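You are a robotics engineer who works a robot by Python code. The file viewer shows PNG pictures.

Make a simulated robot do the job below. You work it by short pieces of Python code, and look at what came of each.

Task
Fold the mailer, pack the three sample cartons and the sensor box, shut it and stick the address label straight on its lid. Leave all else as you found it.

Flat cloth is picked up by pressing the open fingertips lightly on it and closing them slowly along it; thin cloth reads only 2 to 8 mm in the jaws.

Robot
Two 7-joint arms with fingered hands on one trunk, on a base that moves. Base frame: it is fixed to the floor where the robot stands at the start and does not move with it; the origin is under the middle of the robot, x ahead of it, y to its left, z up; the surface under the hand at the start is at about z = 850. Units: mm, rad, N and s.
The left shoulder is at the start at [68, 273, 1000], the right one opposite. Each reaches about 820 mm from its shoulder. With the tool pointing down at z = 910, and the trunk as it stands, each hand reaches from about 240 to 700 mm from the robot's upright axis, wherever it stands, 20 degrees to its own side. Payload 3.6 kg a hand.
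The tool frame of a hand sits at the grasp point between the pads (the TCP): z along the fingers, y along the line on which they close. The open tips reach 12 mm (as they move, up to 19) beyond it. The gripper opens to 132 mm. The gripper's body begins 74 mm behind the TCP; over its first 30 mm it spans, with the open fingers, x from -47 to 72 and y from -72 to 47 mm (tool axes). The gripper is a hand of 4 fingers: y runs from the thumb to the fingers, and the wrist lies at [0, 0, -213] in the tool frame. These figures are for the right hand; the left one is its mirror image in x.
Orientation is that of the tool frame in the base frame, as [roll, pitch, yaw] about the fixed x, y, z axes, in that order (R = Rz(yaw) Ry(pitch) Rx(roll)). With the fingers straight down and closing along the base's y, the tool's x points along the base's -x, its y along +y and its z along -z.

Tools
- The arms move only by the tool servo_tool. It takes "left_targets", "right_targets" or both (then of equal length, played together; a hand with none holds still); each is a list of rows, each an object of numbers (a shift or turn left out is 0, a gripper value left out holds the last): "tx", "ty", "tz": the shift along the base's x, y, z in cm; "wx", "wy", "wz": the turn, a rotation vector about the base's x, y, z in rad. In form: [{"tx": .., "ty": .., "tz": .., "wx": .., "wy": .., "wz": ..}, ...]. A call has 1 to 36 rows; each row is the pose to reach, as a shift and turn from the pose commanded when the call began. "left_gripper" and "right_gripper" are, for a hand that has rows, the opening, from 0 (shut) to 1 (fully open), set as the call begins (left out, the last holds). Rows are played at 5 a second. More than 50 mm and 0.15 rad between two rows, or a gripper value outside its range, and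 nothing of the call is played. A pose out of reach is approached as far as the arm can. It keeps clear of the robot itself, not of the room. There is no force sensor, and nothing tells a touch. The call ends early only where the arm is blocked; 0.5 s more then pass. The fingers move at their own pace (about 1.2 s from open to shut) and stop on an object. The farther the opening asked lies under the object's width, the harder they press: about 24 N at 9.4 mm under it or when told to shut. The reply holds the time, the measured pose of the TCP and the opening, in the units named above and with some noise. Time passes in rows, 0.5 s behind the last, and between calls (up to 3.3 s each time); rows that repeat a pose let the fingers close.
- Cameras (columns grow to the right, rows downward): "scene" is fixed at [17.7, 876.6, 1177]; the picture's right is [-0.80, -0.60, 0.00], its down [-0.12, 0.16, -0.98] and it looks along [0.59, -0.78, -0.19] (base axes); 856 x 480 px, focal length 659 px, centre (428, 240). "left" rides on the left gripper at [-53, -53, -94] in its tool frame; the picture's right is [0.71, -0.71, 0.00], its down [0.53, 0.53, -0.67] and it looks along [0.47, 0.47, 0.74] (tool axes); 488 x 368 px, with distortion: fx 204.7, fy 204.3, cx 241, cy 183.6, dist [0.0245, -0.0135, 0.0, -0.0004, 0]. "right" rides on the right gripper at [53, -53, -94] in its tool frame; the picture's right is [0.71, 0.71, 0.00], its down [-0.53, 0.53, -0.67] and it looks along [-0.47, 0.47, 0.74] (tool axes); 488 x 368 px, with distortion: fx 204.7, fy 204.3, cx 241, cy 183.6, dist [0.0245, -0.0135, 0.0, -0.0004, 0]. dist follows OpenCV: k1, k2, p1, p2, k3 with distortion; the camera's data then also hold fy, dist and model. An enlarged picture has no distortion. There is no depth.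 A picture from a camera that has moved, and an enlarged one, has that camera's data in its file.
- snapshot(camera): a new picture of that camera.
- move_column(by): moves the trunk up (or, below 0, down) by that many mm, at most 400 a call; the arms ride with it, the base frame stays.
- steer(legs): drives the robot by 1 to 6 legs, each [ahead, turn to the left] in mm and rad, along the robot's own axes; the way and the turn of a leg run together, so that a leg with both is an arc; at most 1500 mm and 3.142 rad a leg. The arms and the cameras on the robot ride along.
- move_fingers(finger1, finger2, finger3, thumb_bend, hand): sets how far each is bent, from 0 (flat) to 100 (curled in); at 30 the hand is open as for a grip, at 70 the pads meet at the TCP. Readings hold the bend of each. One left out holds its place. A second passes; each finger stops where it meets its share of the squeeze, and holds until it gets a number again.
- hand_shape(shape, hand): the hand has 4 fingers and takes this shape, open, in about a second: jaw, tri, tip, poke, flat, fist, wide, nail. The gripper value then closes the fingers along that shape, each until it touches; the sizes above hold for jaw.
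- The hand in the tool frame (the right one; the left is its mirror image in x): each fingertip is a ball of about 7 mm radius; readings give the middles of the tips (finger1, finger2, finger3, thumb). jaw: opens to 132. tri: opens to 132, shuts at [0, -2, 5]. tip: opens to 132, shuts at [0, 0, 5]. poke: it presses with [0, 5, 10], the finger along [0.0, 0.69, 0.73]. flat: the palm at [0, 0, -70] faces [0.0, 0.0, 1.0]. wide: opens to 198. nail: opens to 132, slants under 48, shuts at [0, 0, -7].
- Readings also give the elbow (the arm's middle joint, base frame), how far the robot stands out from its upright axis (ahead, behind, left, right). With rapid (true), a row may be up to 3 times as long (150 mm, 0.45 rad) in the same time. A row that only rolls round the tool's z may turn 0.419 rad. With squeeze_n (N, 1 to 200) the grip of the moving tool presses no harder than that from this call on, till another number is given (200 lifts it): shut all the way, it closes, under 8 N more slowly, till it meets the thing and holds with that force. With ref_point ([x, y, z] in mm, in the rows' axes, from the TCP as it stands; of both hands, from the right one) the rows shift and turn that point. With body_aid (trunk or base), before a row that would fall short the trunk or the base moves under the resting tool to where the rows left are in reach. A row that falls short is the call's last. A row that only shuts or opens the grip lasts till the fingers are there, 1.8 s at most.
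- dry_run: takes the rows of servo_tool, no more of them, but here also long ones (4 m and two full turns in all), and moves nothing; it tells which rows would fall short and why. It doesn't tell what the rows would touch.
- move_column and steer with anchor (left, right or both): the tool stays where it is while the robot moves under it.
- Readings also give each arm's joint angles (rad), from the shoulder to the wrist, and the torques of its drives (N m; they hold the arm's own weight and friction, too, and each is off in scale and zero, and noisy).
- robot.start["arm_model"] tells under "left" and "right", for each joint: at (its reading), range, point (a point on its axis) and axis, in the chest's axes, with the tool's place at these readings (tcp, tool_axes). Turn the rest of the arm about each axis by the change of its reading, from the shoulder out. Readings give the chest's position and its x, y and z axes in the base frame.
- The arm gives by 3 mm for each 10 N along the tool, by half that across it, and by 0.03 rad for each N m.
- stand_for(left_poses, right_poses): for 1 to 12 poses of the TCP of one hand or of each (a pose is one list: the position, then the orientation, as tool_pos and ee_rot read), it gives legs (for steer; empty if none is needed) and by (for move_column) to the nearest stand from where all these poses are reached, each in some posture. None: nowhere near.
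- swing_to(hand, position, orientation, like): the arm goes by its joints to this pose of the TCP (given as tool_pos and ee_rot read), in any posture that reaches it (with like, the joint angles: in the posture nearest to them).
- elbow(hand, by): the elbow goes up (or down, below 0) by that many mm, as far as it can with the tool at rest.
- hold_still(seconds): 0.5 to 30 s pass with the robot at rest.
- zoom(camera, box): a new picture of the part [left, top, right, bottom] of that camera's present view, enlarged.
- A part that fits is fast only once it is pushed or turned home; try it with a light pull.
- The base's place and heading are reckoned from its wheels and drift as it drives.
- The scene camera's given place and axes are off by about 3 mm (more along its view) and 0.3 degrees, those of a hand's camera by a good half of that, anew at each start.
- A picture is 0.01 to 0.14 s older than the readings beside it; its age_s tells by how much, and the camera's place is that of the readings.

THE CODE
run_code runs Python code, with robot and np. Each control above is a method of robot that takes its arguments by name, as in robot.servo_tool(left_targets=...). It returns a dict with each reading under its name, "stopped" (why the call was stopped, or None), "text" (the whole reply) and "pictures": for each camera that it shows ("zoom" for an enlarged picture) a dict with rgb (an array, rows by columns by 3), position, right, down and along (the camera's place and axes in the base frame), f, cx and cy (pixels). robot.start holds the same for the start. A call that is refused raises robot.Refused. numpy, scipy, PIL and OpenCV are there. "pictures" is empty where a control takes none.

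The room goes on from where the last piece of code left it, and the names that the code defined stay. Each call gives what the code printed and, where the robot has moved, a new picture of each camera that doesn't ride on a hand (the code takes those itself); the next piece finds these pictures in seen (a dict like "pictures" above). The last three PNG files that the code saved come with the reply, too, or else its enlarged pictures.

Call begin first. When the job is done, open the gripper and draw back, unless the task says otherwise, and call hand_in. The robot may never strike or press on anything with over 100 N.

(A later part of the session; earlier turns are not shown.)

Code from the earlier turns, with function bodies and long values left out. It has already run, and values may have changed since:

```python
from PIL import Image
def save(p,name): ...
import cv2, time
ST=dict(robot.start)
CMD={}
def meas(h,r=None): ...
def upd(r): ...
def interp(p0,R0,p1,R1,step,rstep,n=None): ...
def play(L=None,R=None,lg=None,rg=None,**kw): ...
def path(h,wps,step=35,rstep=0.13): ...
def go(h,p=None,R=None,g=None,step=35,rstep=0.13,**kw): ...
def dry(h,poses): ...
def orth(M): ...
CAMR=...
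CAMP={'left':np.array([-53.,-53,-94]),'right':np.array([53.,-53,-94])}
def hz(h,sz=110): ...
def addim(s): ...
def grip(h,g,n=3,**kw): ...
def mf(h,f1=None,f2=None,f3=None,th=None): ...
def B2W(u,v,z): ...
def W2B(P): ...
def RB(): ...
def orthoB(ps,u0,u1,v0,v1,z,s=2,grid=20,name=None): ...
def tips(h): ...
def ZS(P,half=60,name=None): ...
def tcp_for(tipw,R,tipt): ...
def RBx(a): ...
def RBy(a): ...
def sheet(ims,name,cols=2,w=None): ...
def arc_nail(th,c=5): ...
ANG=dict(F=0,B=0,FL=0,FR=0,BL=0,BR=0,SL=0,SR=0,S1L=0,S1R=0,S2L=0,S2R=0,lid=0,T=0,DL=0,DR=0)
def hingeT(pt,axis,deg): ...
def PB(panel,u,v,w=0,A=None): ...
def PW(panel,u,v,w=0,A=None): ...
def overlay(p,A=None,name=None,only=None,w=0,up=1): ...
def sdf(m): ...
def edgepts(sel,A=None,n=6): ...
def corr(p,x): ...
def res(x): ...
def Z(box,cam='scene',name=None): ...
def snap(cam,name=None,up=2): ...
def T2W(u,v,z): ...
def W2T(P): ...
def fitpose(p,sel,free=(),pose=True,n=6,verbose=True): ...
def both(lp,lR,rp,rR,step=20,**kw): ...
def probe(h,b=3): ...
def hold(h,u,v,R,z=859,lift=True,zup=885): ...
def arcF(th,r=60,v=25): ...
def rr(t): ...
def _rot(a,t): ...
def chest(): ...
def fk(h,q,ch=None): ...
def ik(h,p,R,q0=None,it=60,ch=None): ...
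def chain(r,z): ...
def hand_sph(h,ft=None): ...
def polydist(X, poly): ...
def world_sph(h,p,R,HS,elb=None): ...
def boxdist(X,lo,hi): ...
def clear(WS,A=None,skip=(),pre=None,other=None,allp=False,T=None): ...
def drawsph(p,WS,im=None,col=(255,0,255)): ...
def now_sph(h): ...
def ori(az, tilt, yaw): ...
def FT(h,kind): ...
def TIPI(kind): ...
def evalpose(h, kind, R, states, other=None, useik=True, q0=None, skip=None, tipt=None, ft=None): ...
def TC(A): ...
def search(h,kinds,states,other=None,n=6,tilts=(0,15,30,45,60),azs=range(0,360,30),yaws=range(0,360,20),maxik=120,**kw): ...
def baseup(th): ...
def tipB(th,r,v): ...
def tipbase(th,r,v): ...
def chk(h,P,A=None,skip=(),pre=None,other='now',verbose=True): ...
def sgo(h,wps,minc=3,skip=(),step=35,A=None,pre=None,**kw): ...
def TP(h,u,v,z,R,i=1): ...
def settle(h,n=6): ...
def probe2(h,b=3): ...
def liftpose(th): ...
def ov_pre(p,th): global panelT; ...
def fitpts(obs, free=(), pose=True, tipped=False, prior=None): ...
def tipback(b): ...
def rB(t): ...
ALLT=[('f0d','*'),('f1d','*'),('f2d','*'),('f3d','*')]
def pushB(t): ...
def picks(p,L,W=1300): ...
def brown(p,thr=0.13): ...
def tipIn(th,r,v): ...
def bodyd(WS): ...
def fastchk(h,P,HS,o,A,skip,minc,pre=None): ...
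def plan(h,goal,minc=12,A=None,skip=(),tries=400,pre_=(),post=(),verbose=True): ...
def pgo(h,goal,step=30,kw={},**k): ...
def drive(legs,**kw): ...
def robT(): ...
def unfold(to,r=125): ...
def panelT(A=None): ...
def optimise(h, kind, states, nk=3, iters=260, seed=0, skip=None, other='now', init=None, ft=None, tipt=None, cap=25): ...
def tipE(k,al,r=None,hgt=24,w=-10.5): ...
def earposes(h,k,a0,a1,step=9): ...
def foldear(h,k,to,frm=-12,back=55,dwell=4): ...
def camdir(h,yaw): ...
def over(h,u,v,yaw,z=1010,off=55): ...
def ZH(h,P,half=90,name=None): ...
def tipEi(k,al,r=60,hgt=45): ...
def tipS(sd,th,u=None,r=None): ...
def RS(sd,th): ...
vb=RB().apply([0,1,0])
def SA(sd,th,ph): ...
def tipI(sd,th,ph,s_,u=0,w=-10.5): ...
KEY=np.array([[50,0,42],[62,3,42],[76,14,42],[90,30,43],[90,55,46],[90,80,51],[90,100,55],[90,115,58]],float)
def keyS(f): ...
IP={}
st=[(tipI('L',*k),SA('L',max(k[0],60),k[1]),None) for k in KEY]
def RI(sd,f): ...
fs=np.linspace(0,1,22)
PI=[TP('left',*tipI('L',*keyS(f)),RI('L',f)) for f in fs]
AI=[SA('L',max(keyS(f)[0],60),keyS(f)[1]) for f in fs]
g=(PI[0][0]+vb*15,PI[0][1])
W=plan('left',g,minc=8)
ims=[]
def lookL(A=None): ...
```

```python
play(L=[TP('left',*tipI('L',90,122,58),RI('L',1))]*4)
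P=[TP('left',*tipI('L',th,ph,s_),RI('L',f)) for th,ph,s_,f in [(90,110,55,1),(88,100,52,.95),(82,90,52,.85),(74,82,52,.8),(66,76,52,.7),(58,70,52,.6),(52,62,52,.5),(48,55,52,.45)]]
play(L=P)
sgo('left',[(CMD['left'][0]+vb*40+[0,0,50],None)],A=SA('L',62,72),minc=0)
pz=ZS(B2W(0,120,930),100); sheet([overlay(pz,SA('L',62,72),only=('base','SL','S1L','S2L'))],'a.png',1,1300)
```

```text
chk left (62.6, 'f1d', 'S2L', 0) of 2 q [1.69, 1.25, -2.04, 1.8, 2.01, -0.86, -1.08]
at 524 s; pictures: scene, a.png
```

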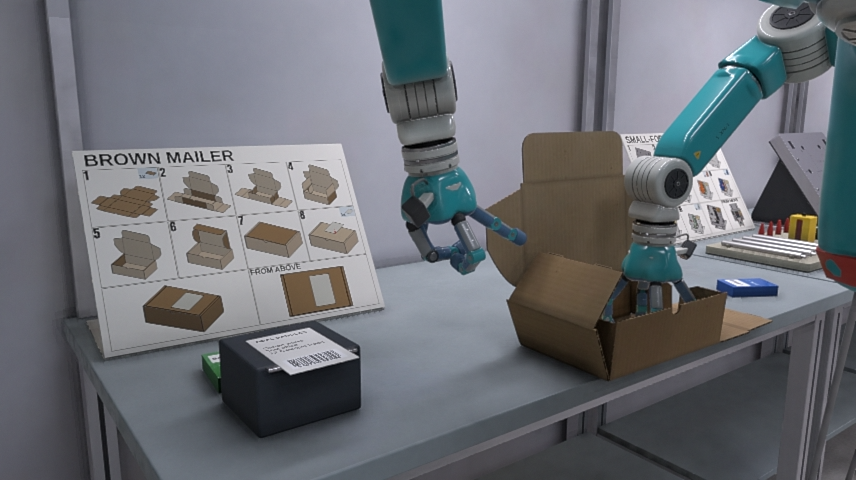

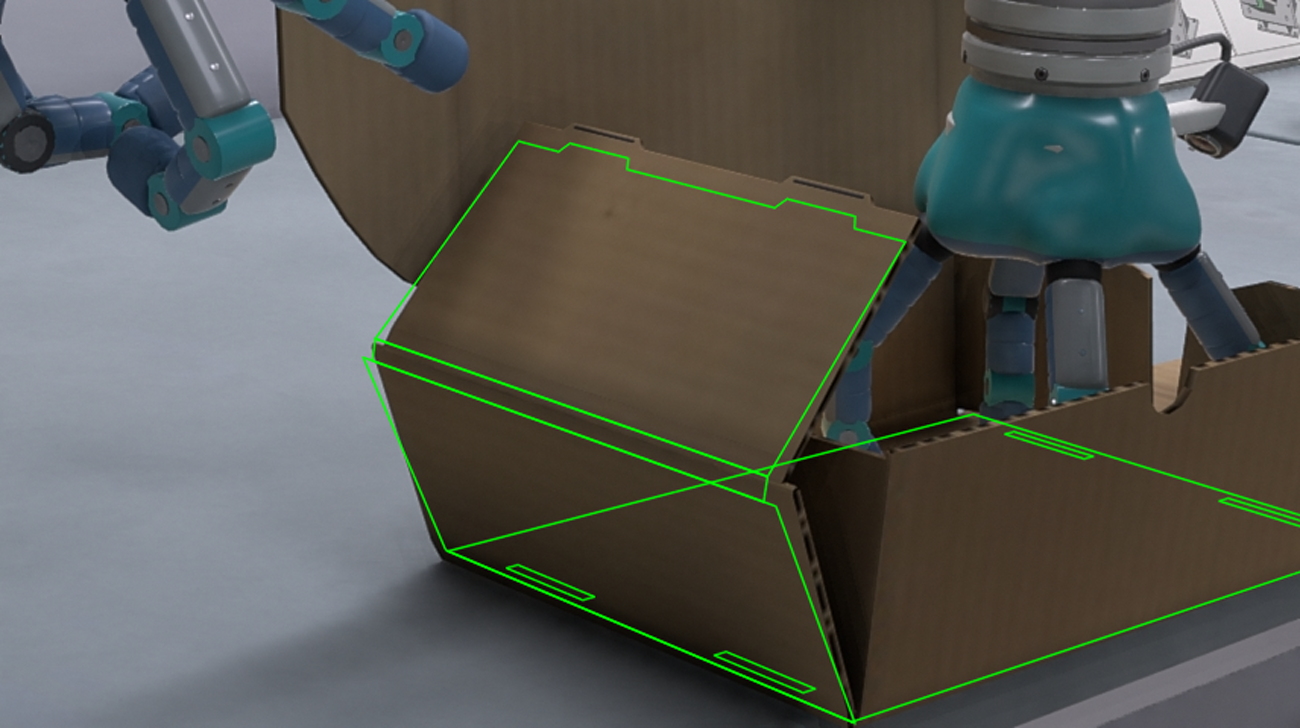

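```python
ANG.update(SA('L',68,66))
def Vpose(sd,th,ph,do,s_,extra=0,back=0):
    s=1 if sd=='L' else -1; A=SA(sd,th,ph)
    O=PB('S'+sd,0,s*(195.5-do),-10,A); I=PB('S2'+sd,0,s*(202+s_),-10,A)
    d=I-O; D=np.linalg.norm(d); tilt=np.degrees(np.arctan2(d[2],-s*d[1])); r=D/np.sqrt(2)+extra
    R=ori(90*s,tilt,135 if s>0 else 45); m=(O+I)/2
    return (tcp_for(B2W(*m),R,[0,0,5+back]),R),r,A,tilt
def gof(r): return float(np.clip((2*r-14)/132,0,1))
VK=[(68,66,27,45),(80,72,29,45),(90,82,30,45),(90,97,31,45),(90,112,33,45),(90,127,35,45),(90,141,37,45),(90,153,39,45),(90,164,41,45),(90,174,43,45),(90,184,44,45)]
q=None; o=now_sph('right')
for k in VK:
    g,r,A,t=Vpose('L',*k); q,e,PP=ik('left',*g,q); WS=world_sph('left',*g,hand_sph('left',FT('left','jaw%f'%r)),PP[3])
    print(k,'tilt %.0f r %.0f'%(t,r),np.round(q,1).tolist(),round(e,3),[(round(float(c[0])),str(c[1]),c[2]) for c in clear(WS,A,[(f,p) for f,_ in ALLT for p in('SL','S2L')],None,o,allp=True)[:3]])
```

```text
(68, 66, 27, 45) tilt 72 r 55 [0.6, 0.9, -0.9, 1.5, 2.5, -0.9, -2.5] 0.0 [(14, 'f0m', 'SL'), (14, 'cam', 'table'), (15, 'f2m', 'S2L')]
(80, 72, 29, 45) tilt 57 r 56 [0.8, 1.0, -1.2, 1.6, 2.2, -0.8, -2.2] 0.0 [(9, 'f3d', 'BL'), (10, 'f0d', 'FL'), (13, 'f3m', 'SL')]
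(90, 82, 30, 45) tilt 42 r 54 [1.1, 1.0, -1.4, 1.7, 1.9, -0.7, -1.8] 0.0 [(2, 'f3d', 'BL'), (2, 'f0d', 'FL'), (13, 'f0m', 'SL')]
(90, 97, 31, 45) tilt 33 r 51 [1.2, 0.9, -1.5, 1.7, 1.8, -0.7, -1.5] 0.0 [(1, 'f3d', 'BL'), (2, 'f0d', 'FL'), (12, 'f0m', 'SL')]
(90, 112, 33, 45) tilt 26 r 48 [1.3, 0.9, -1.6, 1.7, 1.7, -0.7, -1.4] 0.0 [(1, 'f3d', 'BL'), (2, 'f0d', 'FL'), (10, 'f0m', 'SL')]
(90, 127, 35, 45) tilt 18 r 43 [1.4, 0.8, -1.7, 1.7, 1.6, -0.8, -1.3] 0.0 [(1, 'f3d', 'BL'), (2, 'f0d', 'FL'), (9, 'f3m', 'SL')]
(90, 141, 37, 45) tilt 11 r 38 [1.4, 0.7, -1.7, 1.7, 1.6, -0.9, -1.2] 0.0 [(1, 'f3d', 'BL'), (2, 'f0d', 'FL'), (9, 'f3m', 'SL')]
(90, 153, 39, 45) tilt 6 r 32 [1.4, 0.7, -1.8, 1.7, 1.5, -1.0, -1.1] 0.0 [(1, 'f3d', 'BL'), (2, 'f0d', 'FL'), (8, 'f3m', 'SL')]
(90, 164, 41, 45) tilt 2 r 27 [1.5, 0.7, -1.8, 1.7, 1.5, -1.0, -1.1] 0.0 [(1, 'f3d', 'BL'), (1, 'f0d', 'FL'), (8, 'f0m', 'SL')]
(90, 174, 43, 45) tilt -1 r 22 [1.5, 0.6, -1.8, 1.7, 1.5, -1.0, -1.1] 0.002 [(1, 'f3d', 'BL'), (1, 'f0d', 'FL'), (7, 'f3m', 'SL')]
(90, 184, 44, 45) tilt -4 r 17 [1.5, 0.6, -1.8, 1.6, 1.5, -1.1, -1.0] 0.0 [(1, 'f3d', 'BL'), (1, 'f0d', 'FL'), (7, 'f3m', 'SL')]
at 524 s; pictures: none, as the robot has not moved
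```

```python
go('left',np.array(CMD['left'][0])+vb*20+[0,0,30])
upd(robot.hand_shape(shape='jaw',hand='left')); grip('left',gof(60),4); settle('left')
g0,r,A,t=Vpose('L',*VK[0],back=45); g1=Vpose('L',*VK[0],back=6)[0]
pgo('left',g0,minc=8); sgo('left',[g1],minc=0,step=12)
def vstep(h,sd,k,n=4,extra=0,**kw):
    g,r,A,t=Vpose(sd,*k,extra=extra); P=interp(*CMD[h],g[0],g[1],0,0,n)
    ok=play(L=P,lg=gof(r),**kw) if h=='left' else play(R=P,rg=gof(r),**kw)
    tp=W2B(tips(h)); print(k,'r %.0f'%r,'w',ST[h+'_grip_width'],'tips v,z',np.round(tp[:,1:],0).tolist(),'err',W2B(ST[h+'_tool_pos'])-W2B(CMD[h][0])); return A
ims=[lookL()]
for k in VK[:5]:
    A=vstep('left','L',k)
    if k in(VK[1],VK[2],VK[4]): ims.append(lookL(A))
sheet(ims,'a.png')
```

```text
plan left try 0 spare 9.0 n 12
  chk left (5.1, 'f3d', 'SL', 3) of 4 q [0.68, 0.94, -1.06, 1.47, 2.58, -0.91, -2.56]
(68, 66, 27, 45) r 55 w 92.9 tips v,z [[149.0, 893.0], [124.0, 968.0], [123.0, 969.0], [148.0, 896.0]] err [-1.7  0.4  2.1]
(80, 72, 29, 45) r 56 w 96.7 tips v,z [[140.0, 900.0], [97.0, 965.0], [97.0, 965.0], [139.0, 899.0]] err [-1.8  0.9  3.1]
(90, 82, 30, 45) r 54 w 94.4 tips v,z [[132.0, 901.0], [75.0, 951.0], [74.0, 951.0], [133.0, 900.0]] err [-3.   0.9  2.7]
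(90, 97, 31, 45) r 51 w 76.6 tips v,z [[132.0, 903.0], [80.0, 937.0], [80.0, 938.0], [132.0, 903.0]] err [-1.   4.2  5. ]
(90, 112, 33, 45) r 48 w 81.7 tips v,z [[131.0, 898.0], [72.0, 927.0], [71.0, 927.0], [132.0, 898.0]] err [-2.   0.2  3.7]
at 539 s; pictures: scene, a.png
```

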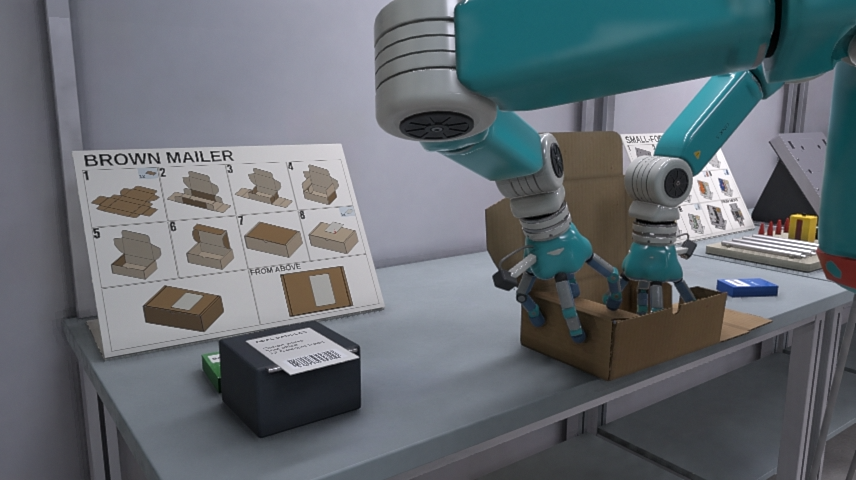

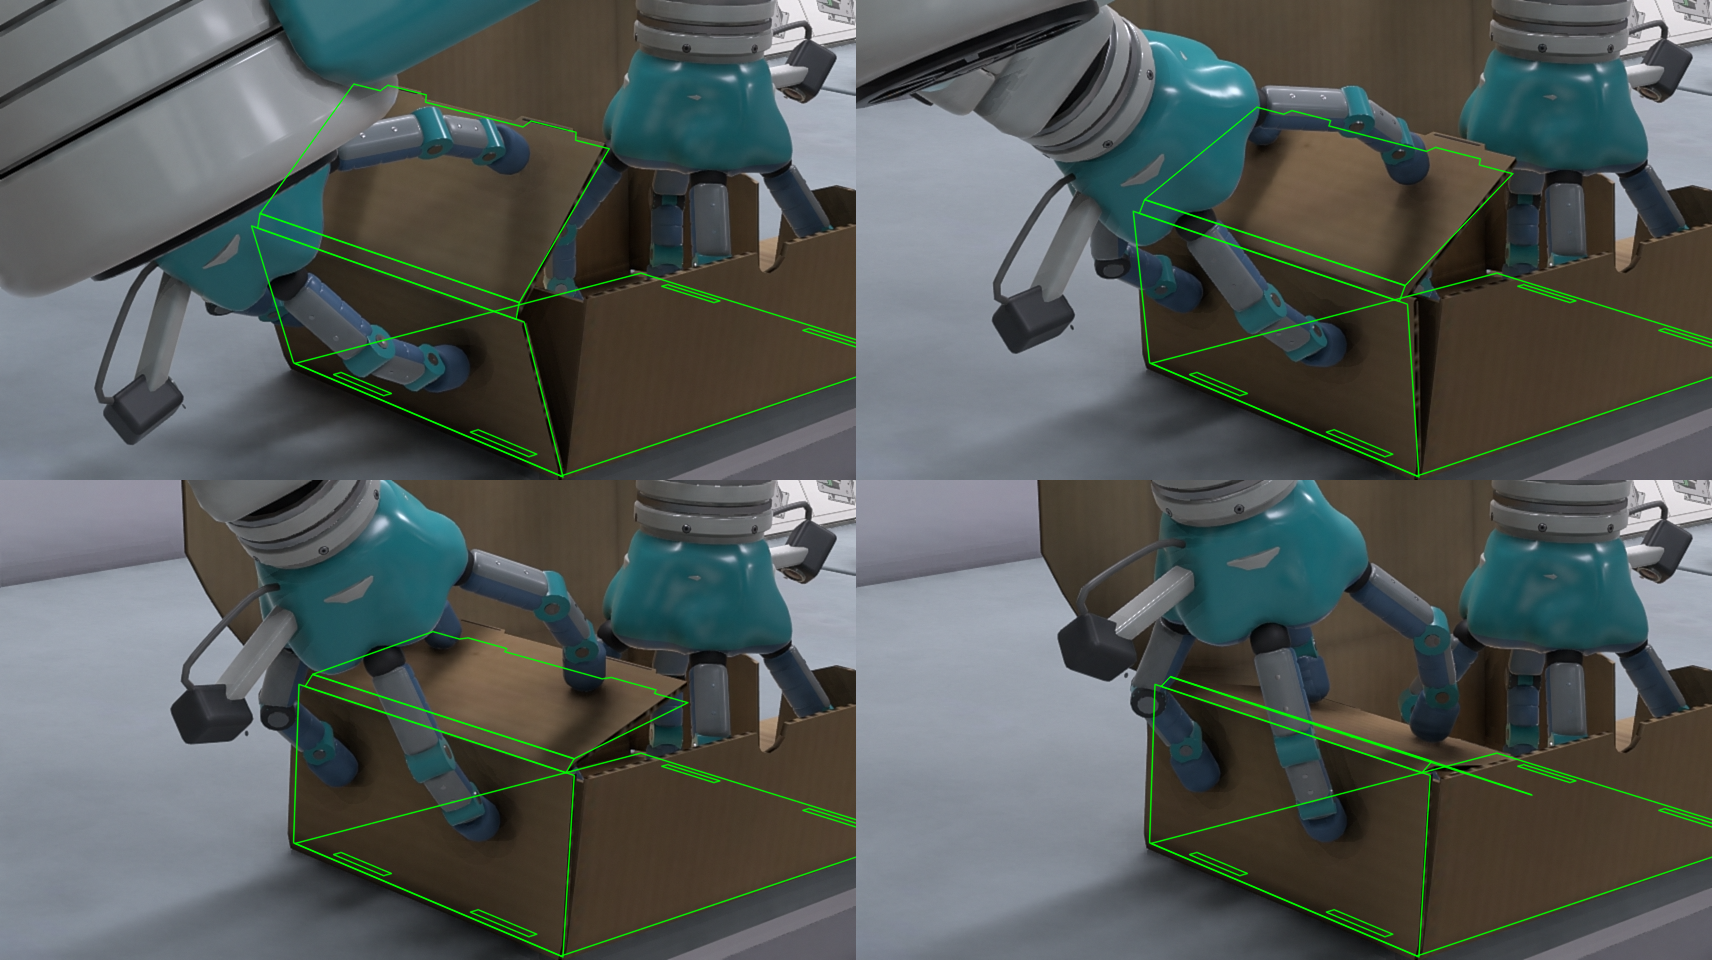

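```python
ims=[]
for k in VK[5:9]:
    A=vstep('left','L',k); ims.append(lookL(A))
sheet(ims,'a.png'); overlay(snap('left'),A,'b.png',up=2)
```

```text
(90, 127, 35, 45) r 43 w 64.7 tips v,z [[131.0, 896.0], [81.0, 913.0], [82.0, 912.0], [133.0, 896.0]] err [-1.7  2.7  2.7]
(90, 141, 37, 45) r 38 w 61.9 tips v,z [[132.0, 893.0], [82.0, 904.0], [82.0, 903.0], [133.0, 894.0]] err [-2.2  1.2  3.1]
(90, 153, 39, 45) r 32 w 45.0 tips v,z [[131.0, 893.0], [95.0, 896.0], [97.0, 898.0], [131.0, 892.0]] err [0.1 4.1 2.4]
(90, 164, 41, 45) r 27 w 44.2 tips v,z [[131.0, 892.0], [100.0, 896.0], [101.0, 896.0], [132.0, 892.0]] err [-0.5  1.2  4.3]
at 545 s; pictures: scene, a.png, b.png
```

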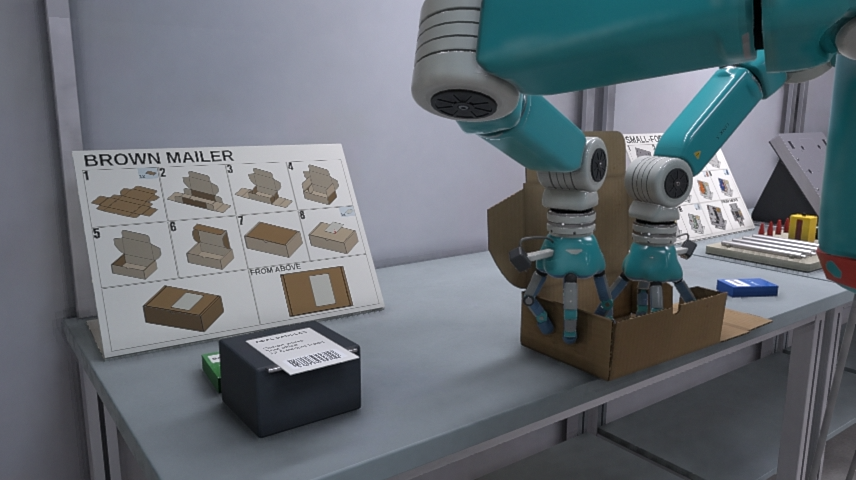

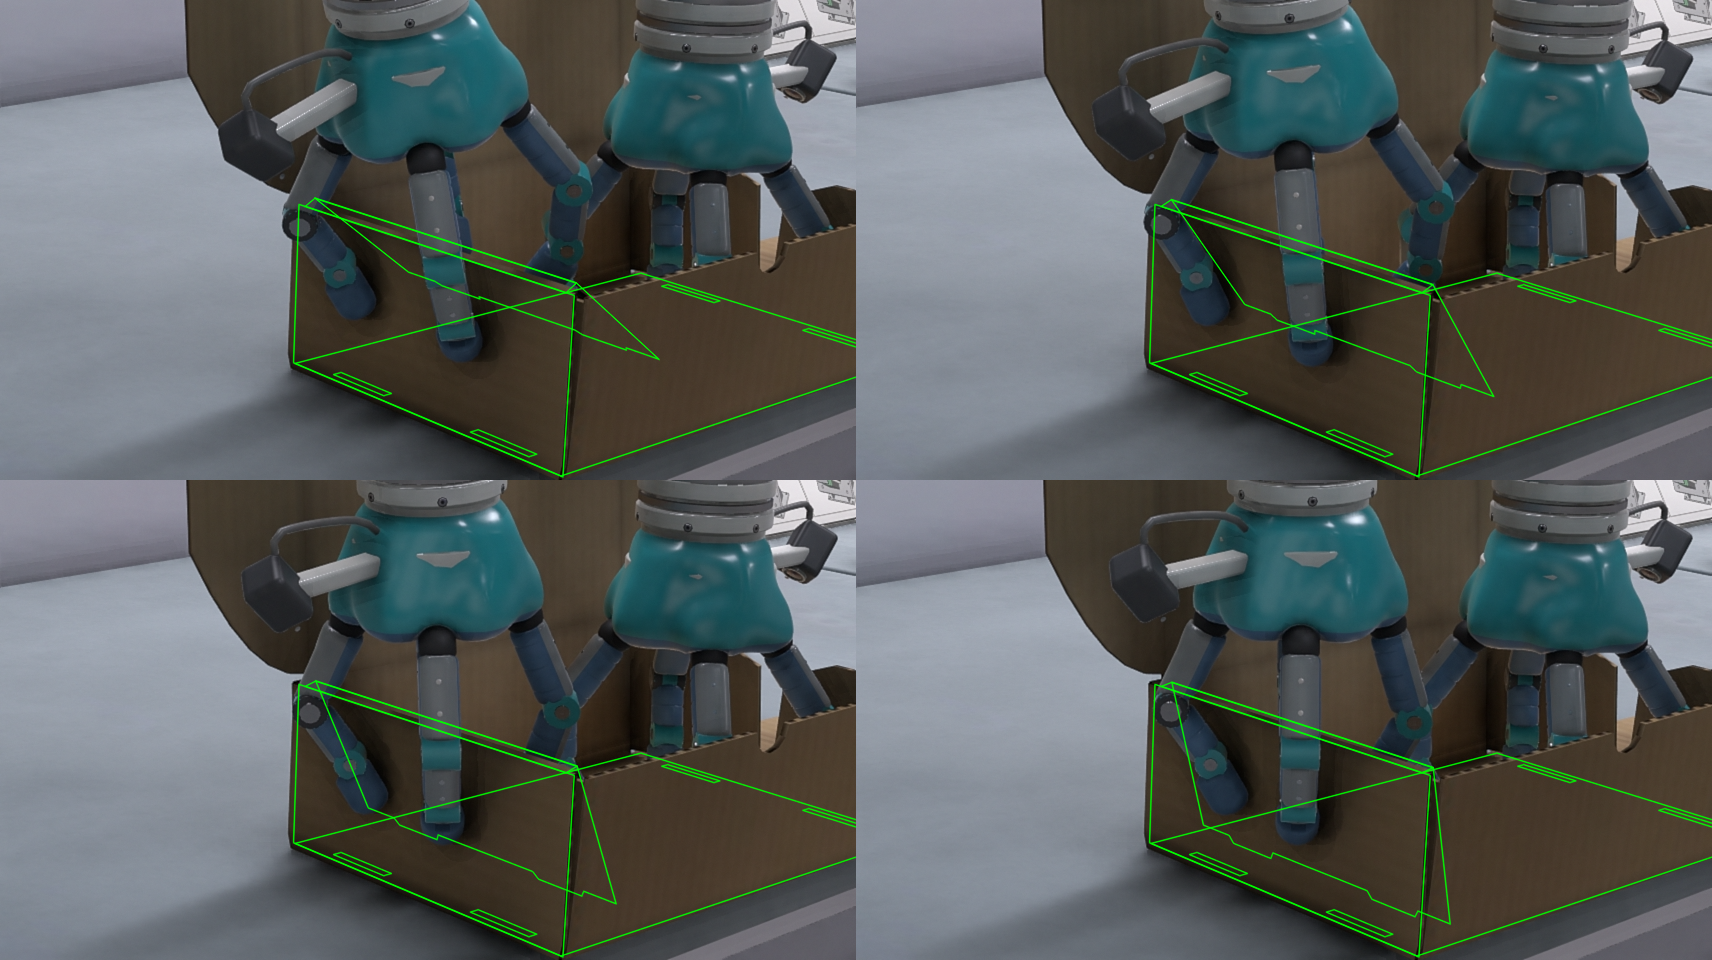

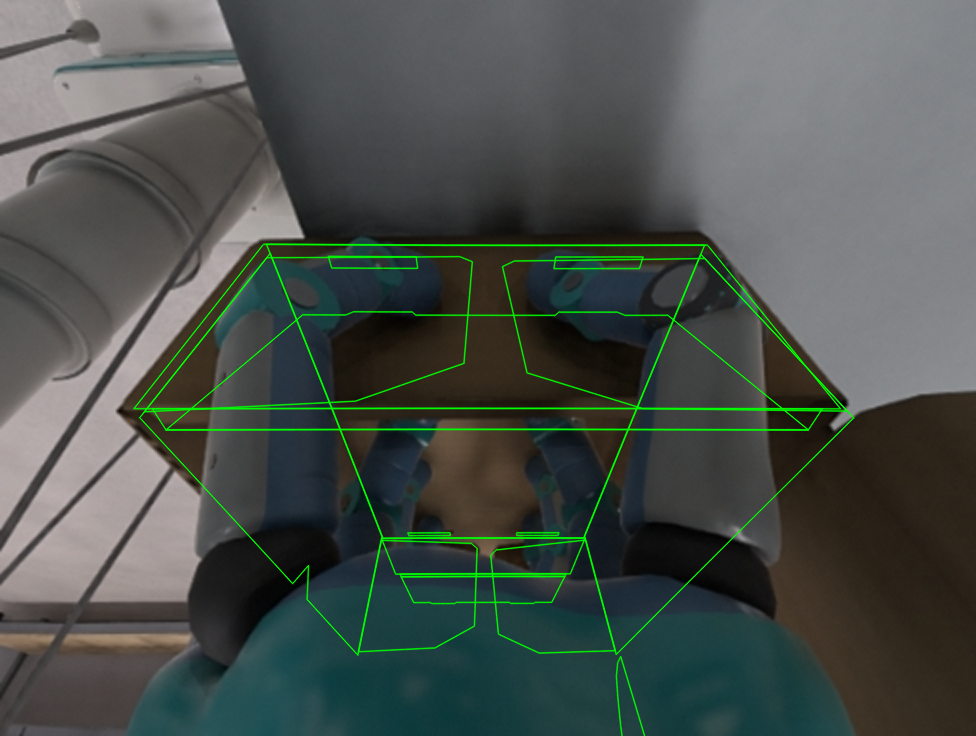

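```python
ims=[]
for k in VK[9:]:
    A=vstep('left','L',k); ims.append(ZS(B2W(0,118,900),65))
grip('left',0.0,6); print(ST['left_grip_width'],np.round(W2B(tips('left')),1).tolist())
ims.append(ZS(B2W(0,118,900),65)); ims.append(ZS(B2W(-76,118,920),25))
sheet(ims,'a.png')
```

```text
(90, 174, 43, 45) r 22 w 41.8 tips v,z [[130.0, 894.0], [101.0, 896.0], [102.0, 896.0], [131.0, 893.0]] err [-1.1 -1.4  7.2]
(90, 184, 44, 45) r 17 w 42.3 tips v,z [[130.0, 895.0], [101.0, 896.0], [102.0, 896.0], [131.0, 894.0]] err [-1.2 -5.2  9. ]
42.3 [[-18.0, 130.3, 894.5], [-13.0, 101.0, 895.6], [10.9, 101.7, 895.8], [16.4, 131.1, 894.4]]
at 549 s; pictures: scene, a.png
```

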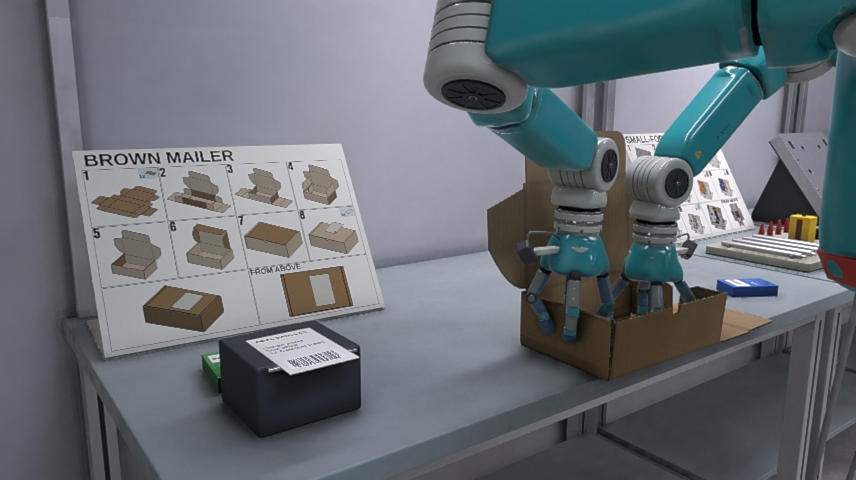

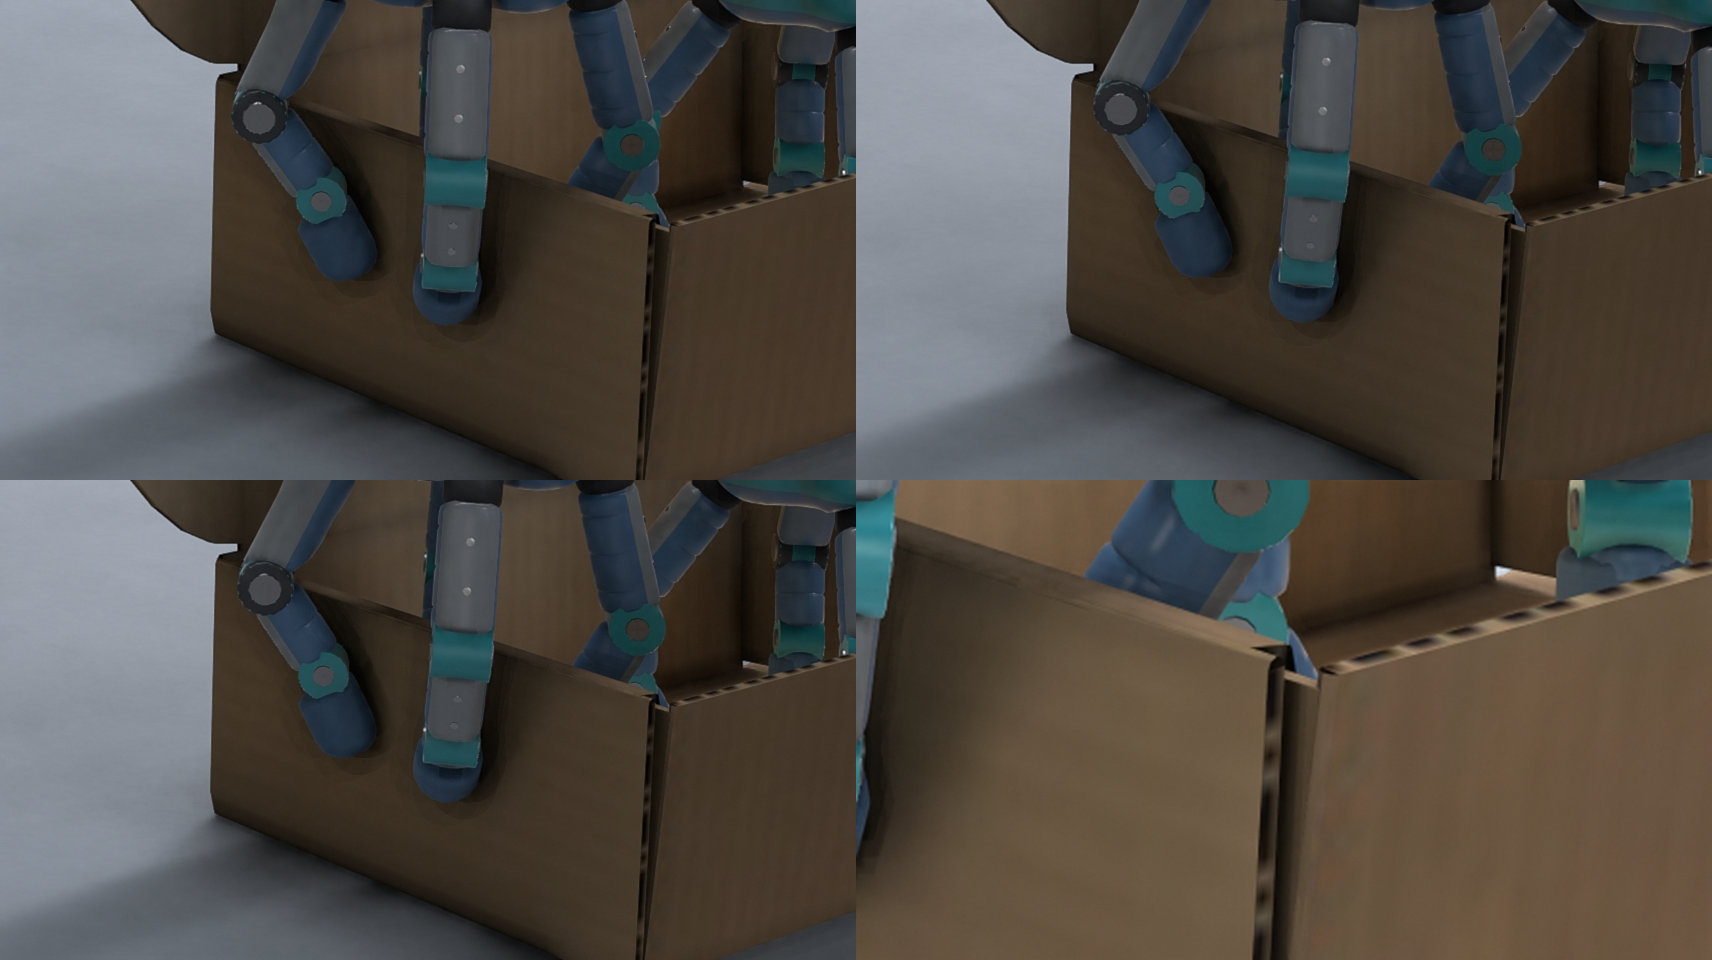

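```python
ANG.update(SA('L',90,177))
p,R=meas('left'); go('left',p-[0,0,2],R,step=4); grip('left',0.0,3); print(ST['left_grip_width'],np.round(W2B(tips('left')),1).tolist())
sgo('right',[(B2W(-8,-55,965),None)],minc=-9,skip=ALLT,step=25)
# camera above the right wall, looking at the foot of the left wall
cp=B2W(-10,-60,1030); tg=B2W(0,112,853)
d=tg-cp; d/=np.linalg.norm(d)
best=None
for tilt in (10,20,30,40):
  for yaw in (225,215,235,180,200):
    R=ori(-90,tilt,yaw); p=cp-R.apply(CAMP['right'])
    Rc=R.as_matrix()@CAMR['right']; x=(tg-cp)@Rc; px=(241+204*x[0]/x[2],184+204*x[1]/x[2])
    q,e,PP=ik('right',p,R,[1.7,.6,-1.9,1.7,-1.3,.8,-1]); c=clear(world_sph('right',p,R,hand_sph('right'),PP[3]),other=now_sph('left'))
    print(tilt,yaw,np.round(px),round(e,3),round(c[0]),c[1],c[2])
```

```text
40.7 [[-18.4, 129.5, 893.4], [-13.8, 103.3, 895.7], [7.3, 104.0, 895.0], [14.0, 131.4, 893.6]]
  chk right (16.2, 'f0m', 'FR', 1) of 5 q [1.87, 0.42, -1.99, 1.62, -1.21, 0.9, 2.13]
10 225 [ 275. -638.] 0.0 18 f1d BR
10 215 [ 192. -634.] 0.001 14 f2d FR
10 235 [ 353. -595.] 0.0 12 f1d BR
10 180 [  14. -351.] 0.001 8 f3d F
10 200 [  86. -544.] 0.0 2 f2d F
20 225 [ 261. -276.] 0.001 -4 f1d BR
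20 215 [ 225. -277.] 0.002 -7 f2d FR
20 235 [ 296. -261.] 0.001 -8 f1d BR
20 180 [ 127. -186.] 0.0 -8 f1d FR
20 200 [ 175. -252.] 0.001 -1 f2d F
30 225 [ 256. -119.] 0.0 -9 f1m BR
30 215 [ 240. -121.] 0.0 -9 f2m FR
30 235 [ 271. -113.] 0.0 -10 f1m BR
30 180 [191. -93.] 0.001 -9 f1m FR
30 200 [ 217. -116.] 0.002 -9 f1m FR
40 225 [253. -28.] 0.0 -7 f2p FR
40 215 [249. -30.] 0.001 -5 f1p BR
40 235 [256. -24.] 0.0 -10 f2p FR
40 180 [234. -31.] 0.001 -1 f1p FR
40 200 [243. -32.] 0.001 -9 f1p FR
at 553 s; pictures: scene
```

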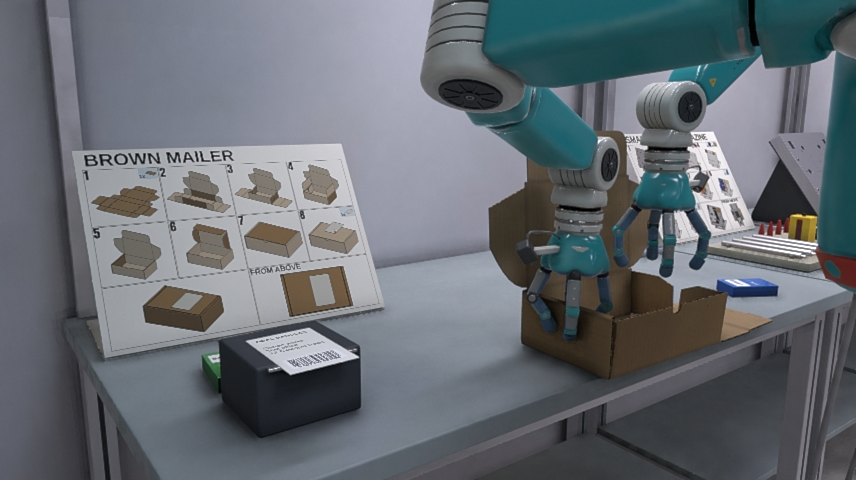

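```python
go('right',B2W(-8,-45,975),ori(0,0,45),g=1.0); settle('right')
ph=ZH('right',B2W(0,112,865),95); save(ph,'a.png'); overlay(ph,name='b.png',up=2.5,only=('base',))
Image.fromarray(cv2.resize(cv2.convertScaleAbs(ph['rgb'],alpha=1.8),None,fx=2.5,fy=2.5,interpolation=cv2.INTER_CUBIC)).save('a.png')
```

```text
at 555 s; pictures: scene, b.png, a.png
```

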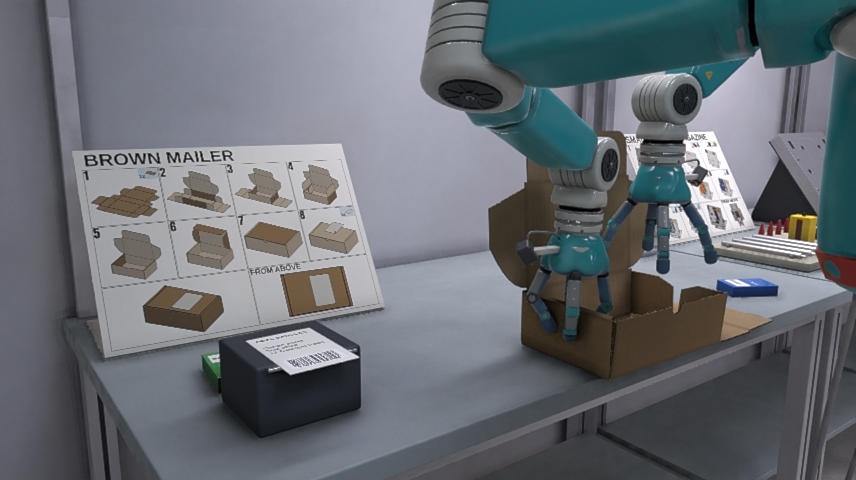

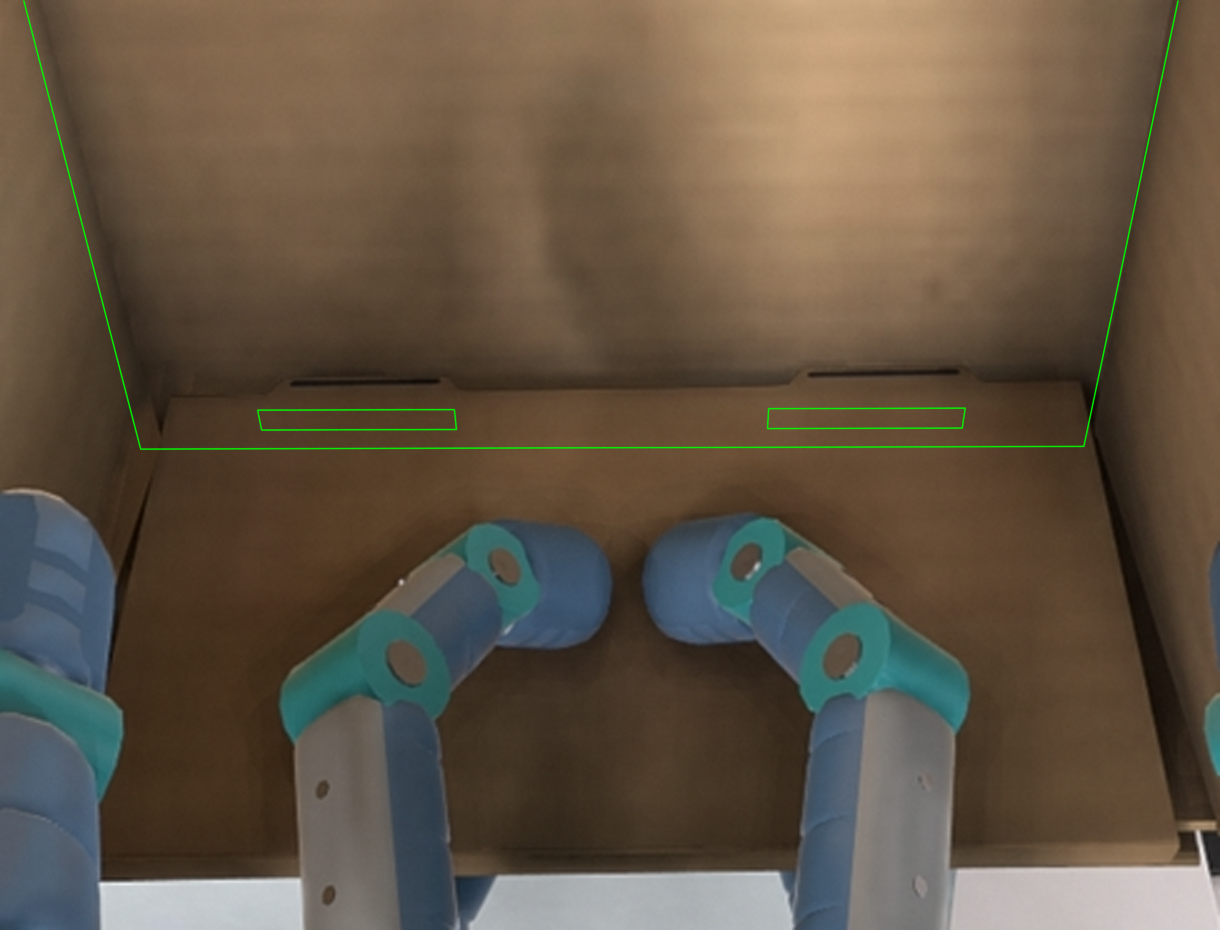

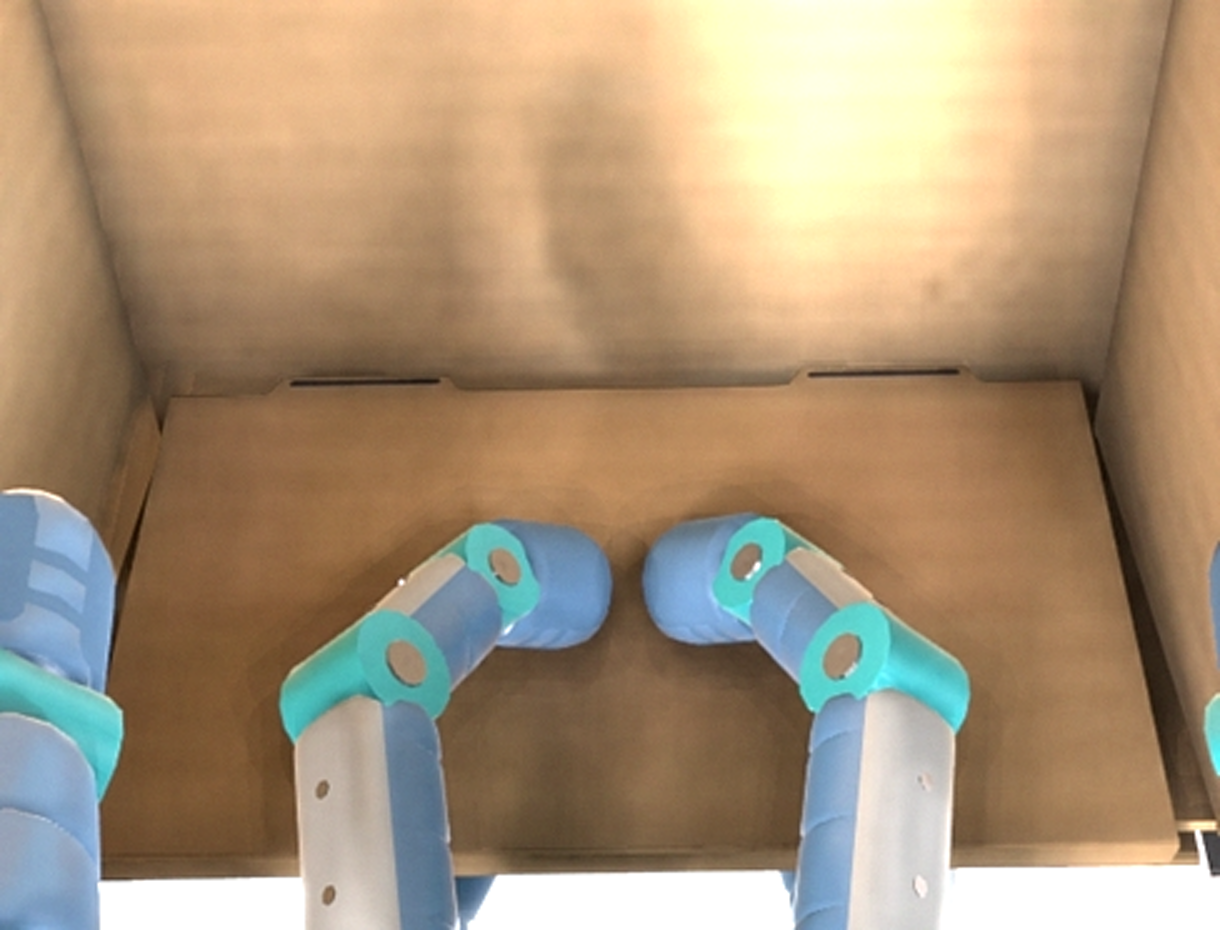

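```python
def lookin(h,sd,name=None):
    s=1 if sd=='L' else -1
    ph=ZH(h,B2W(0,s*112,865),85); ph=dict(ph); ph['rgb']=cv2.convertScaleAbs(ph['rgb'],alpha=1.5)
    return overlay(ph,name=name,up=2,only=('base',))
ims=[]
Rv=ori(90,0,135)
go('left',B2W(0,115,898),Rv,g=gof(29)); grip('left',gof(29),3); print(np.round(W2B(tips('left')),1).tolist())
go('left',B2W(0,115,876),Rv,step=5); print(np.round(W2B(tips('left')),1).tolist()); ims.append(lookin('right','L'))
grip('left',0.0,8); print(ST['left_grip_width'],np.round(W2B(tips('left')),1).tolist()); ims.append(lookin('right','L'))
sheet(ims,'a.png')
```

```text
[[-23.5, 136.6, 895.1], [-22.4, 96.3, 895.5], [16.4, 96.4, 895.7], [16.9, 136.1, 895.8]]
[[-22.5, 135.4, 870.4], [-22.7, 94.8, 871.0], [17.3, 95.2, 871.0], [17.8, 134.9, 871.1]]
24.0 [[-11.7, 125.3, 876.6], [-12.4, 107.0, 876.9], [5.2, 107.5, 876.5], [5.7, 124.6, 876.5]]
at 561 s; pictures: scene, a.png
```

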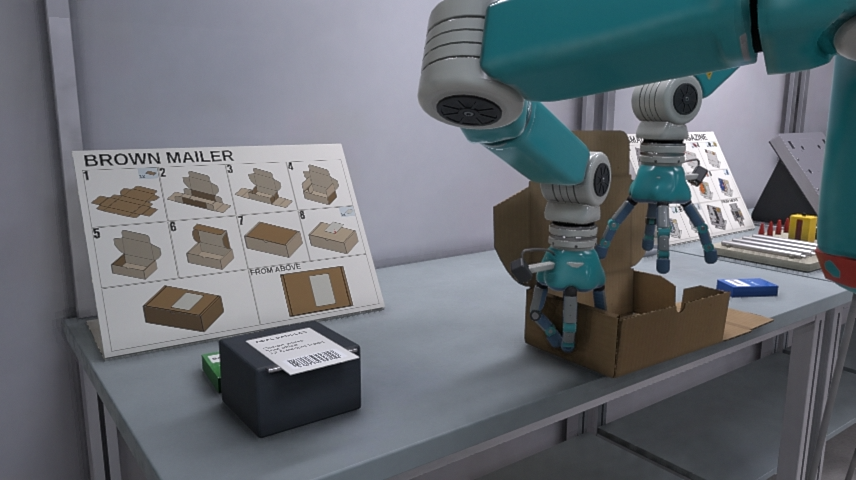

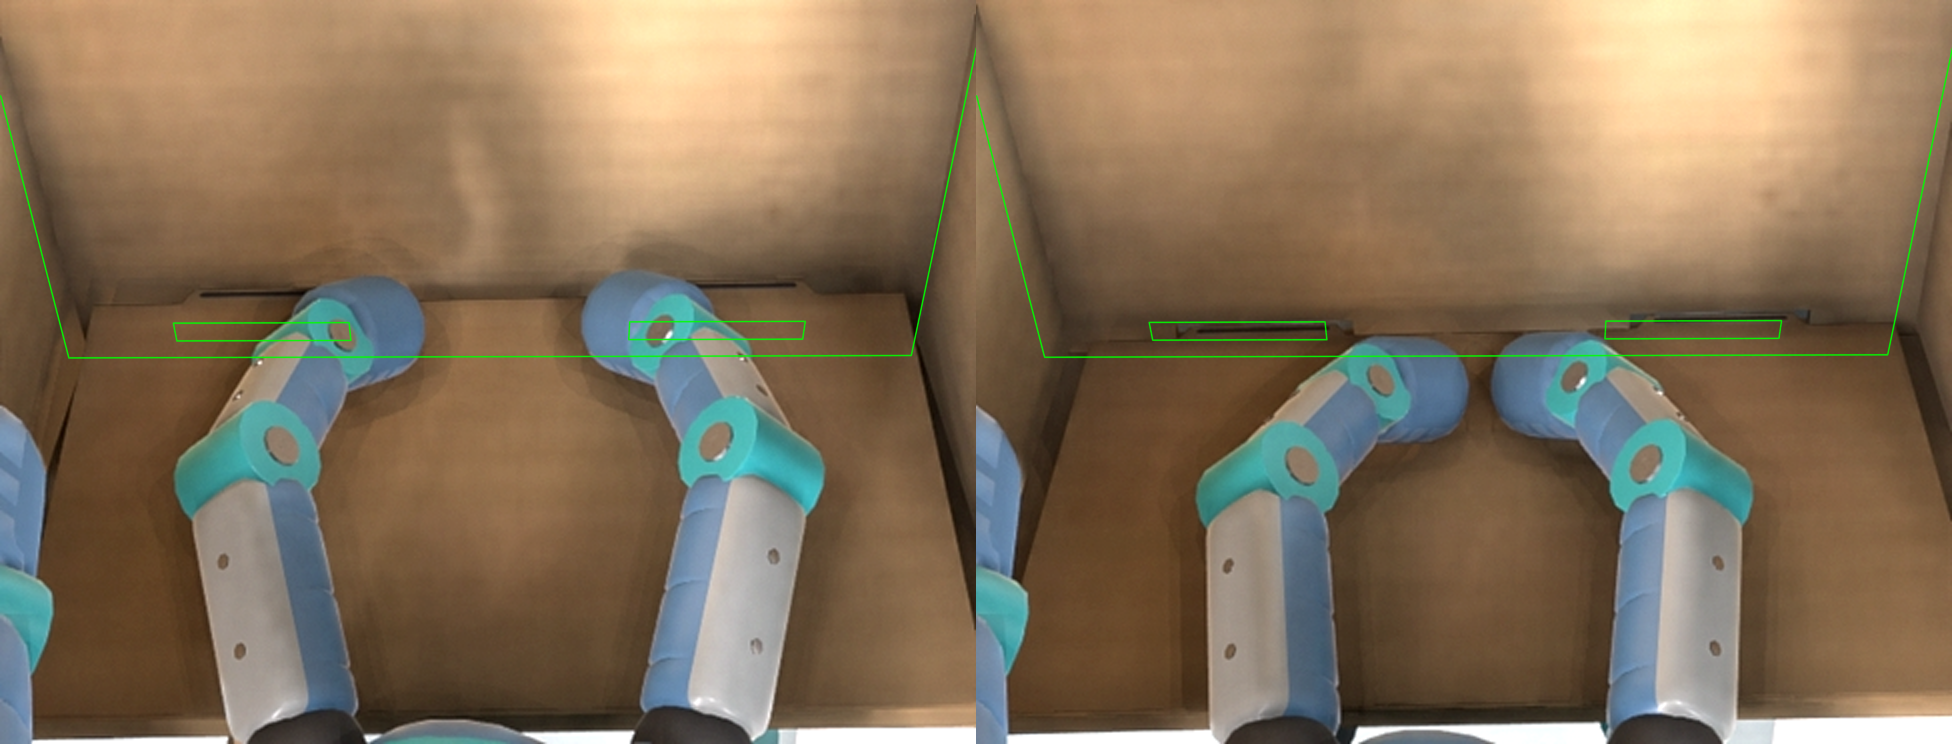

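```python
def bright(p,a=1.6,up=2): return cv2.resize(cv2.convertScaleAbs(p['rgb'],alpha=a),None,fx=up,fy=up,interpolation=cv2.INTER_CUBIC)
i1=bright(ZH('right',B2W(45,112,855),30))
grip('left',gof(32),6)
go('left',np.array(CMD['left'][0])+[0,0,85],step=15)
i2=bright(ZH('right',B2W(45,112,855),30)); i3=bright(ZH('right',B2W(0,112,875),95)); 
sheet([i1,i2,i3,bright(ZH('right',B2W(-40,112,855),30))],'a.png')
ZS(B2W(0,118,900),70,'b.png')
```

```text
at 565 s; pictures: scene, a.png, b.png
```

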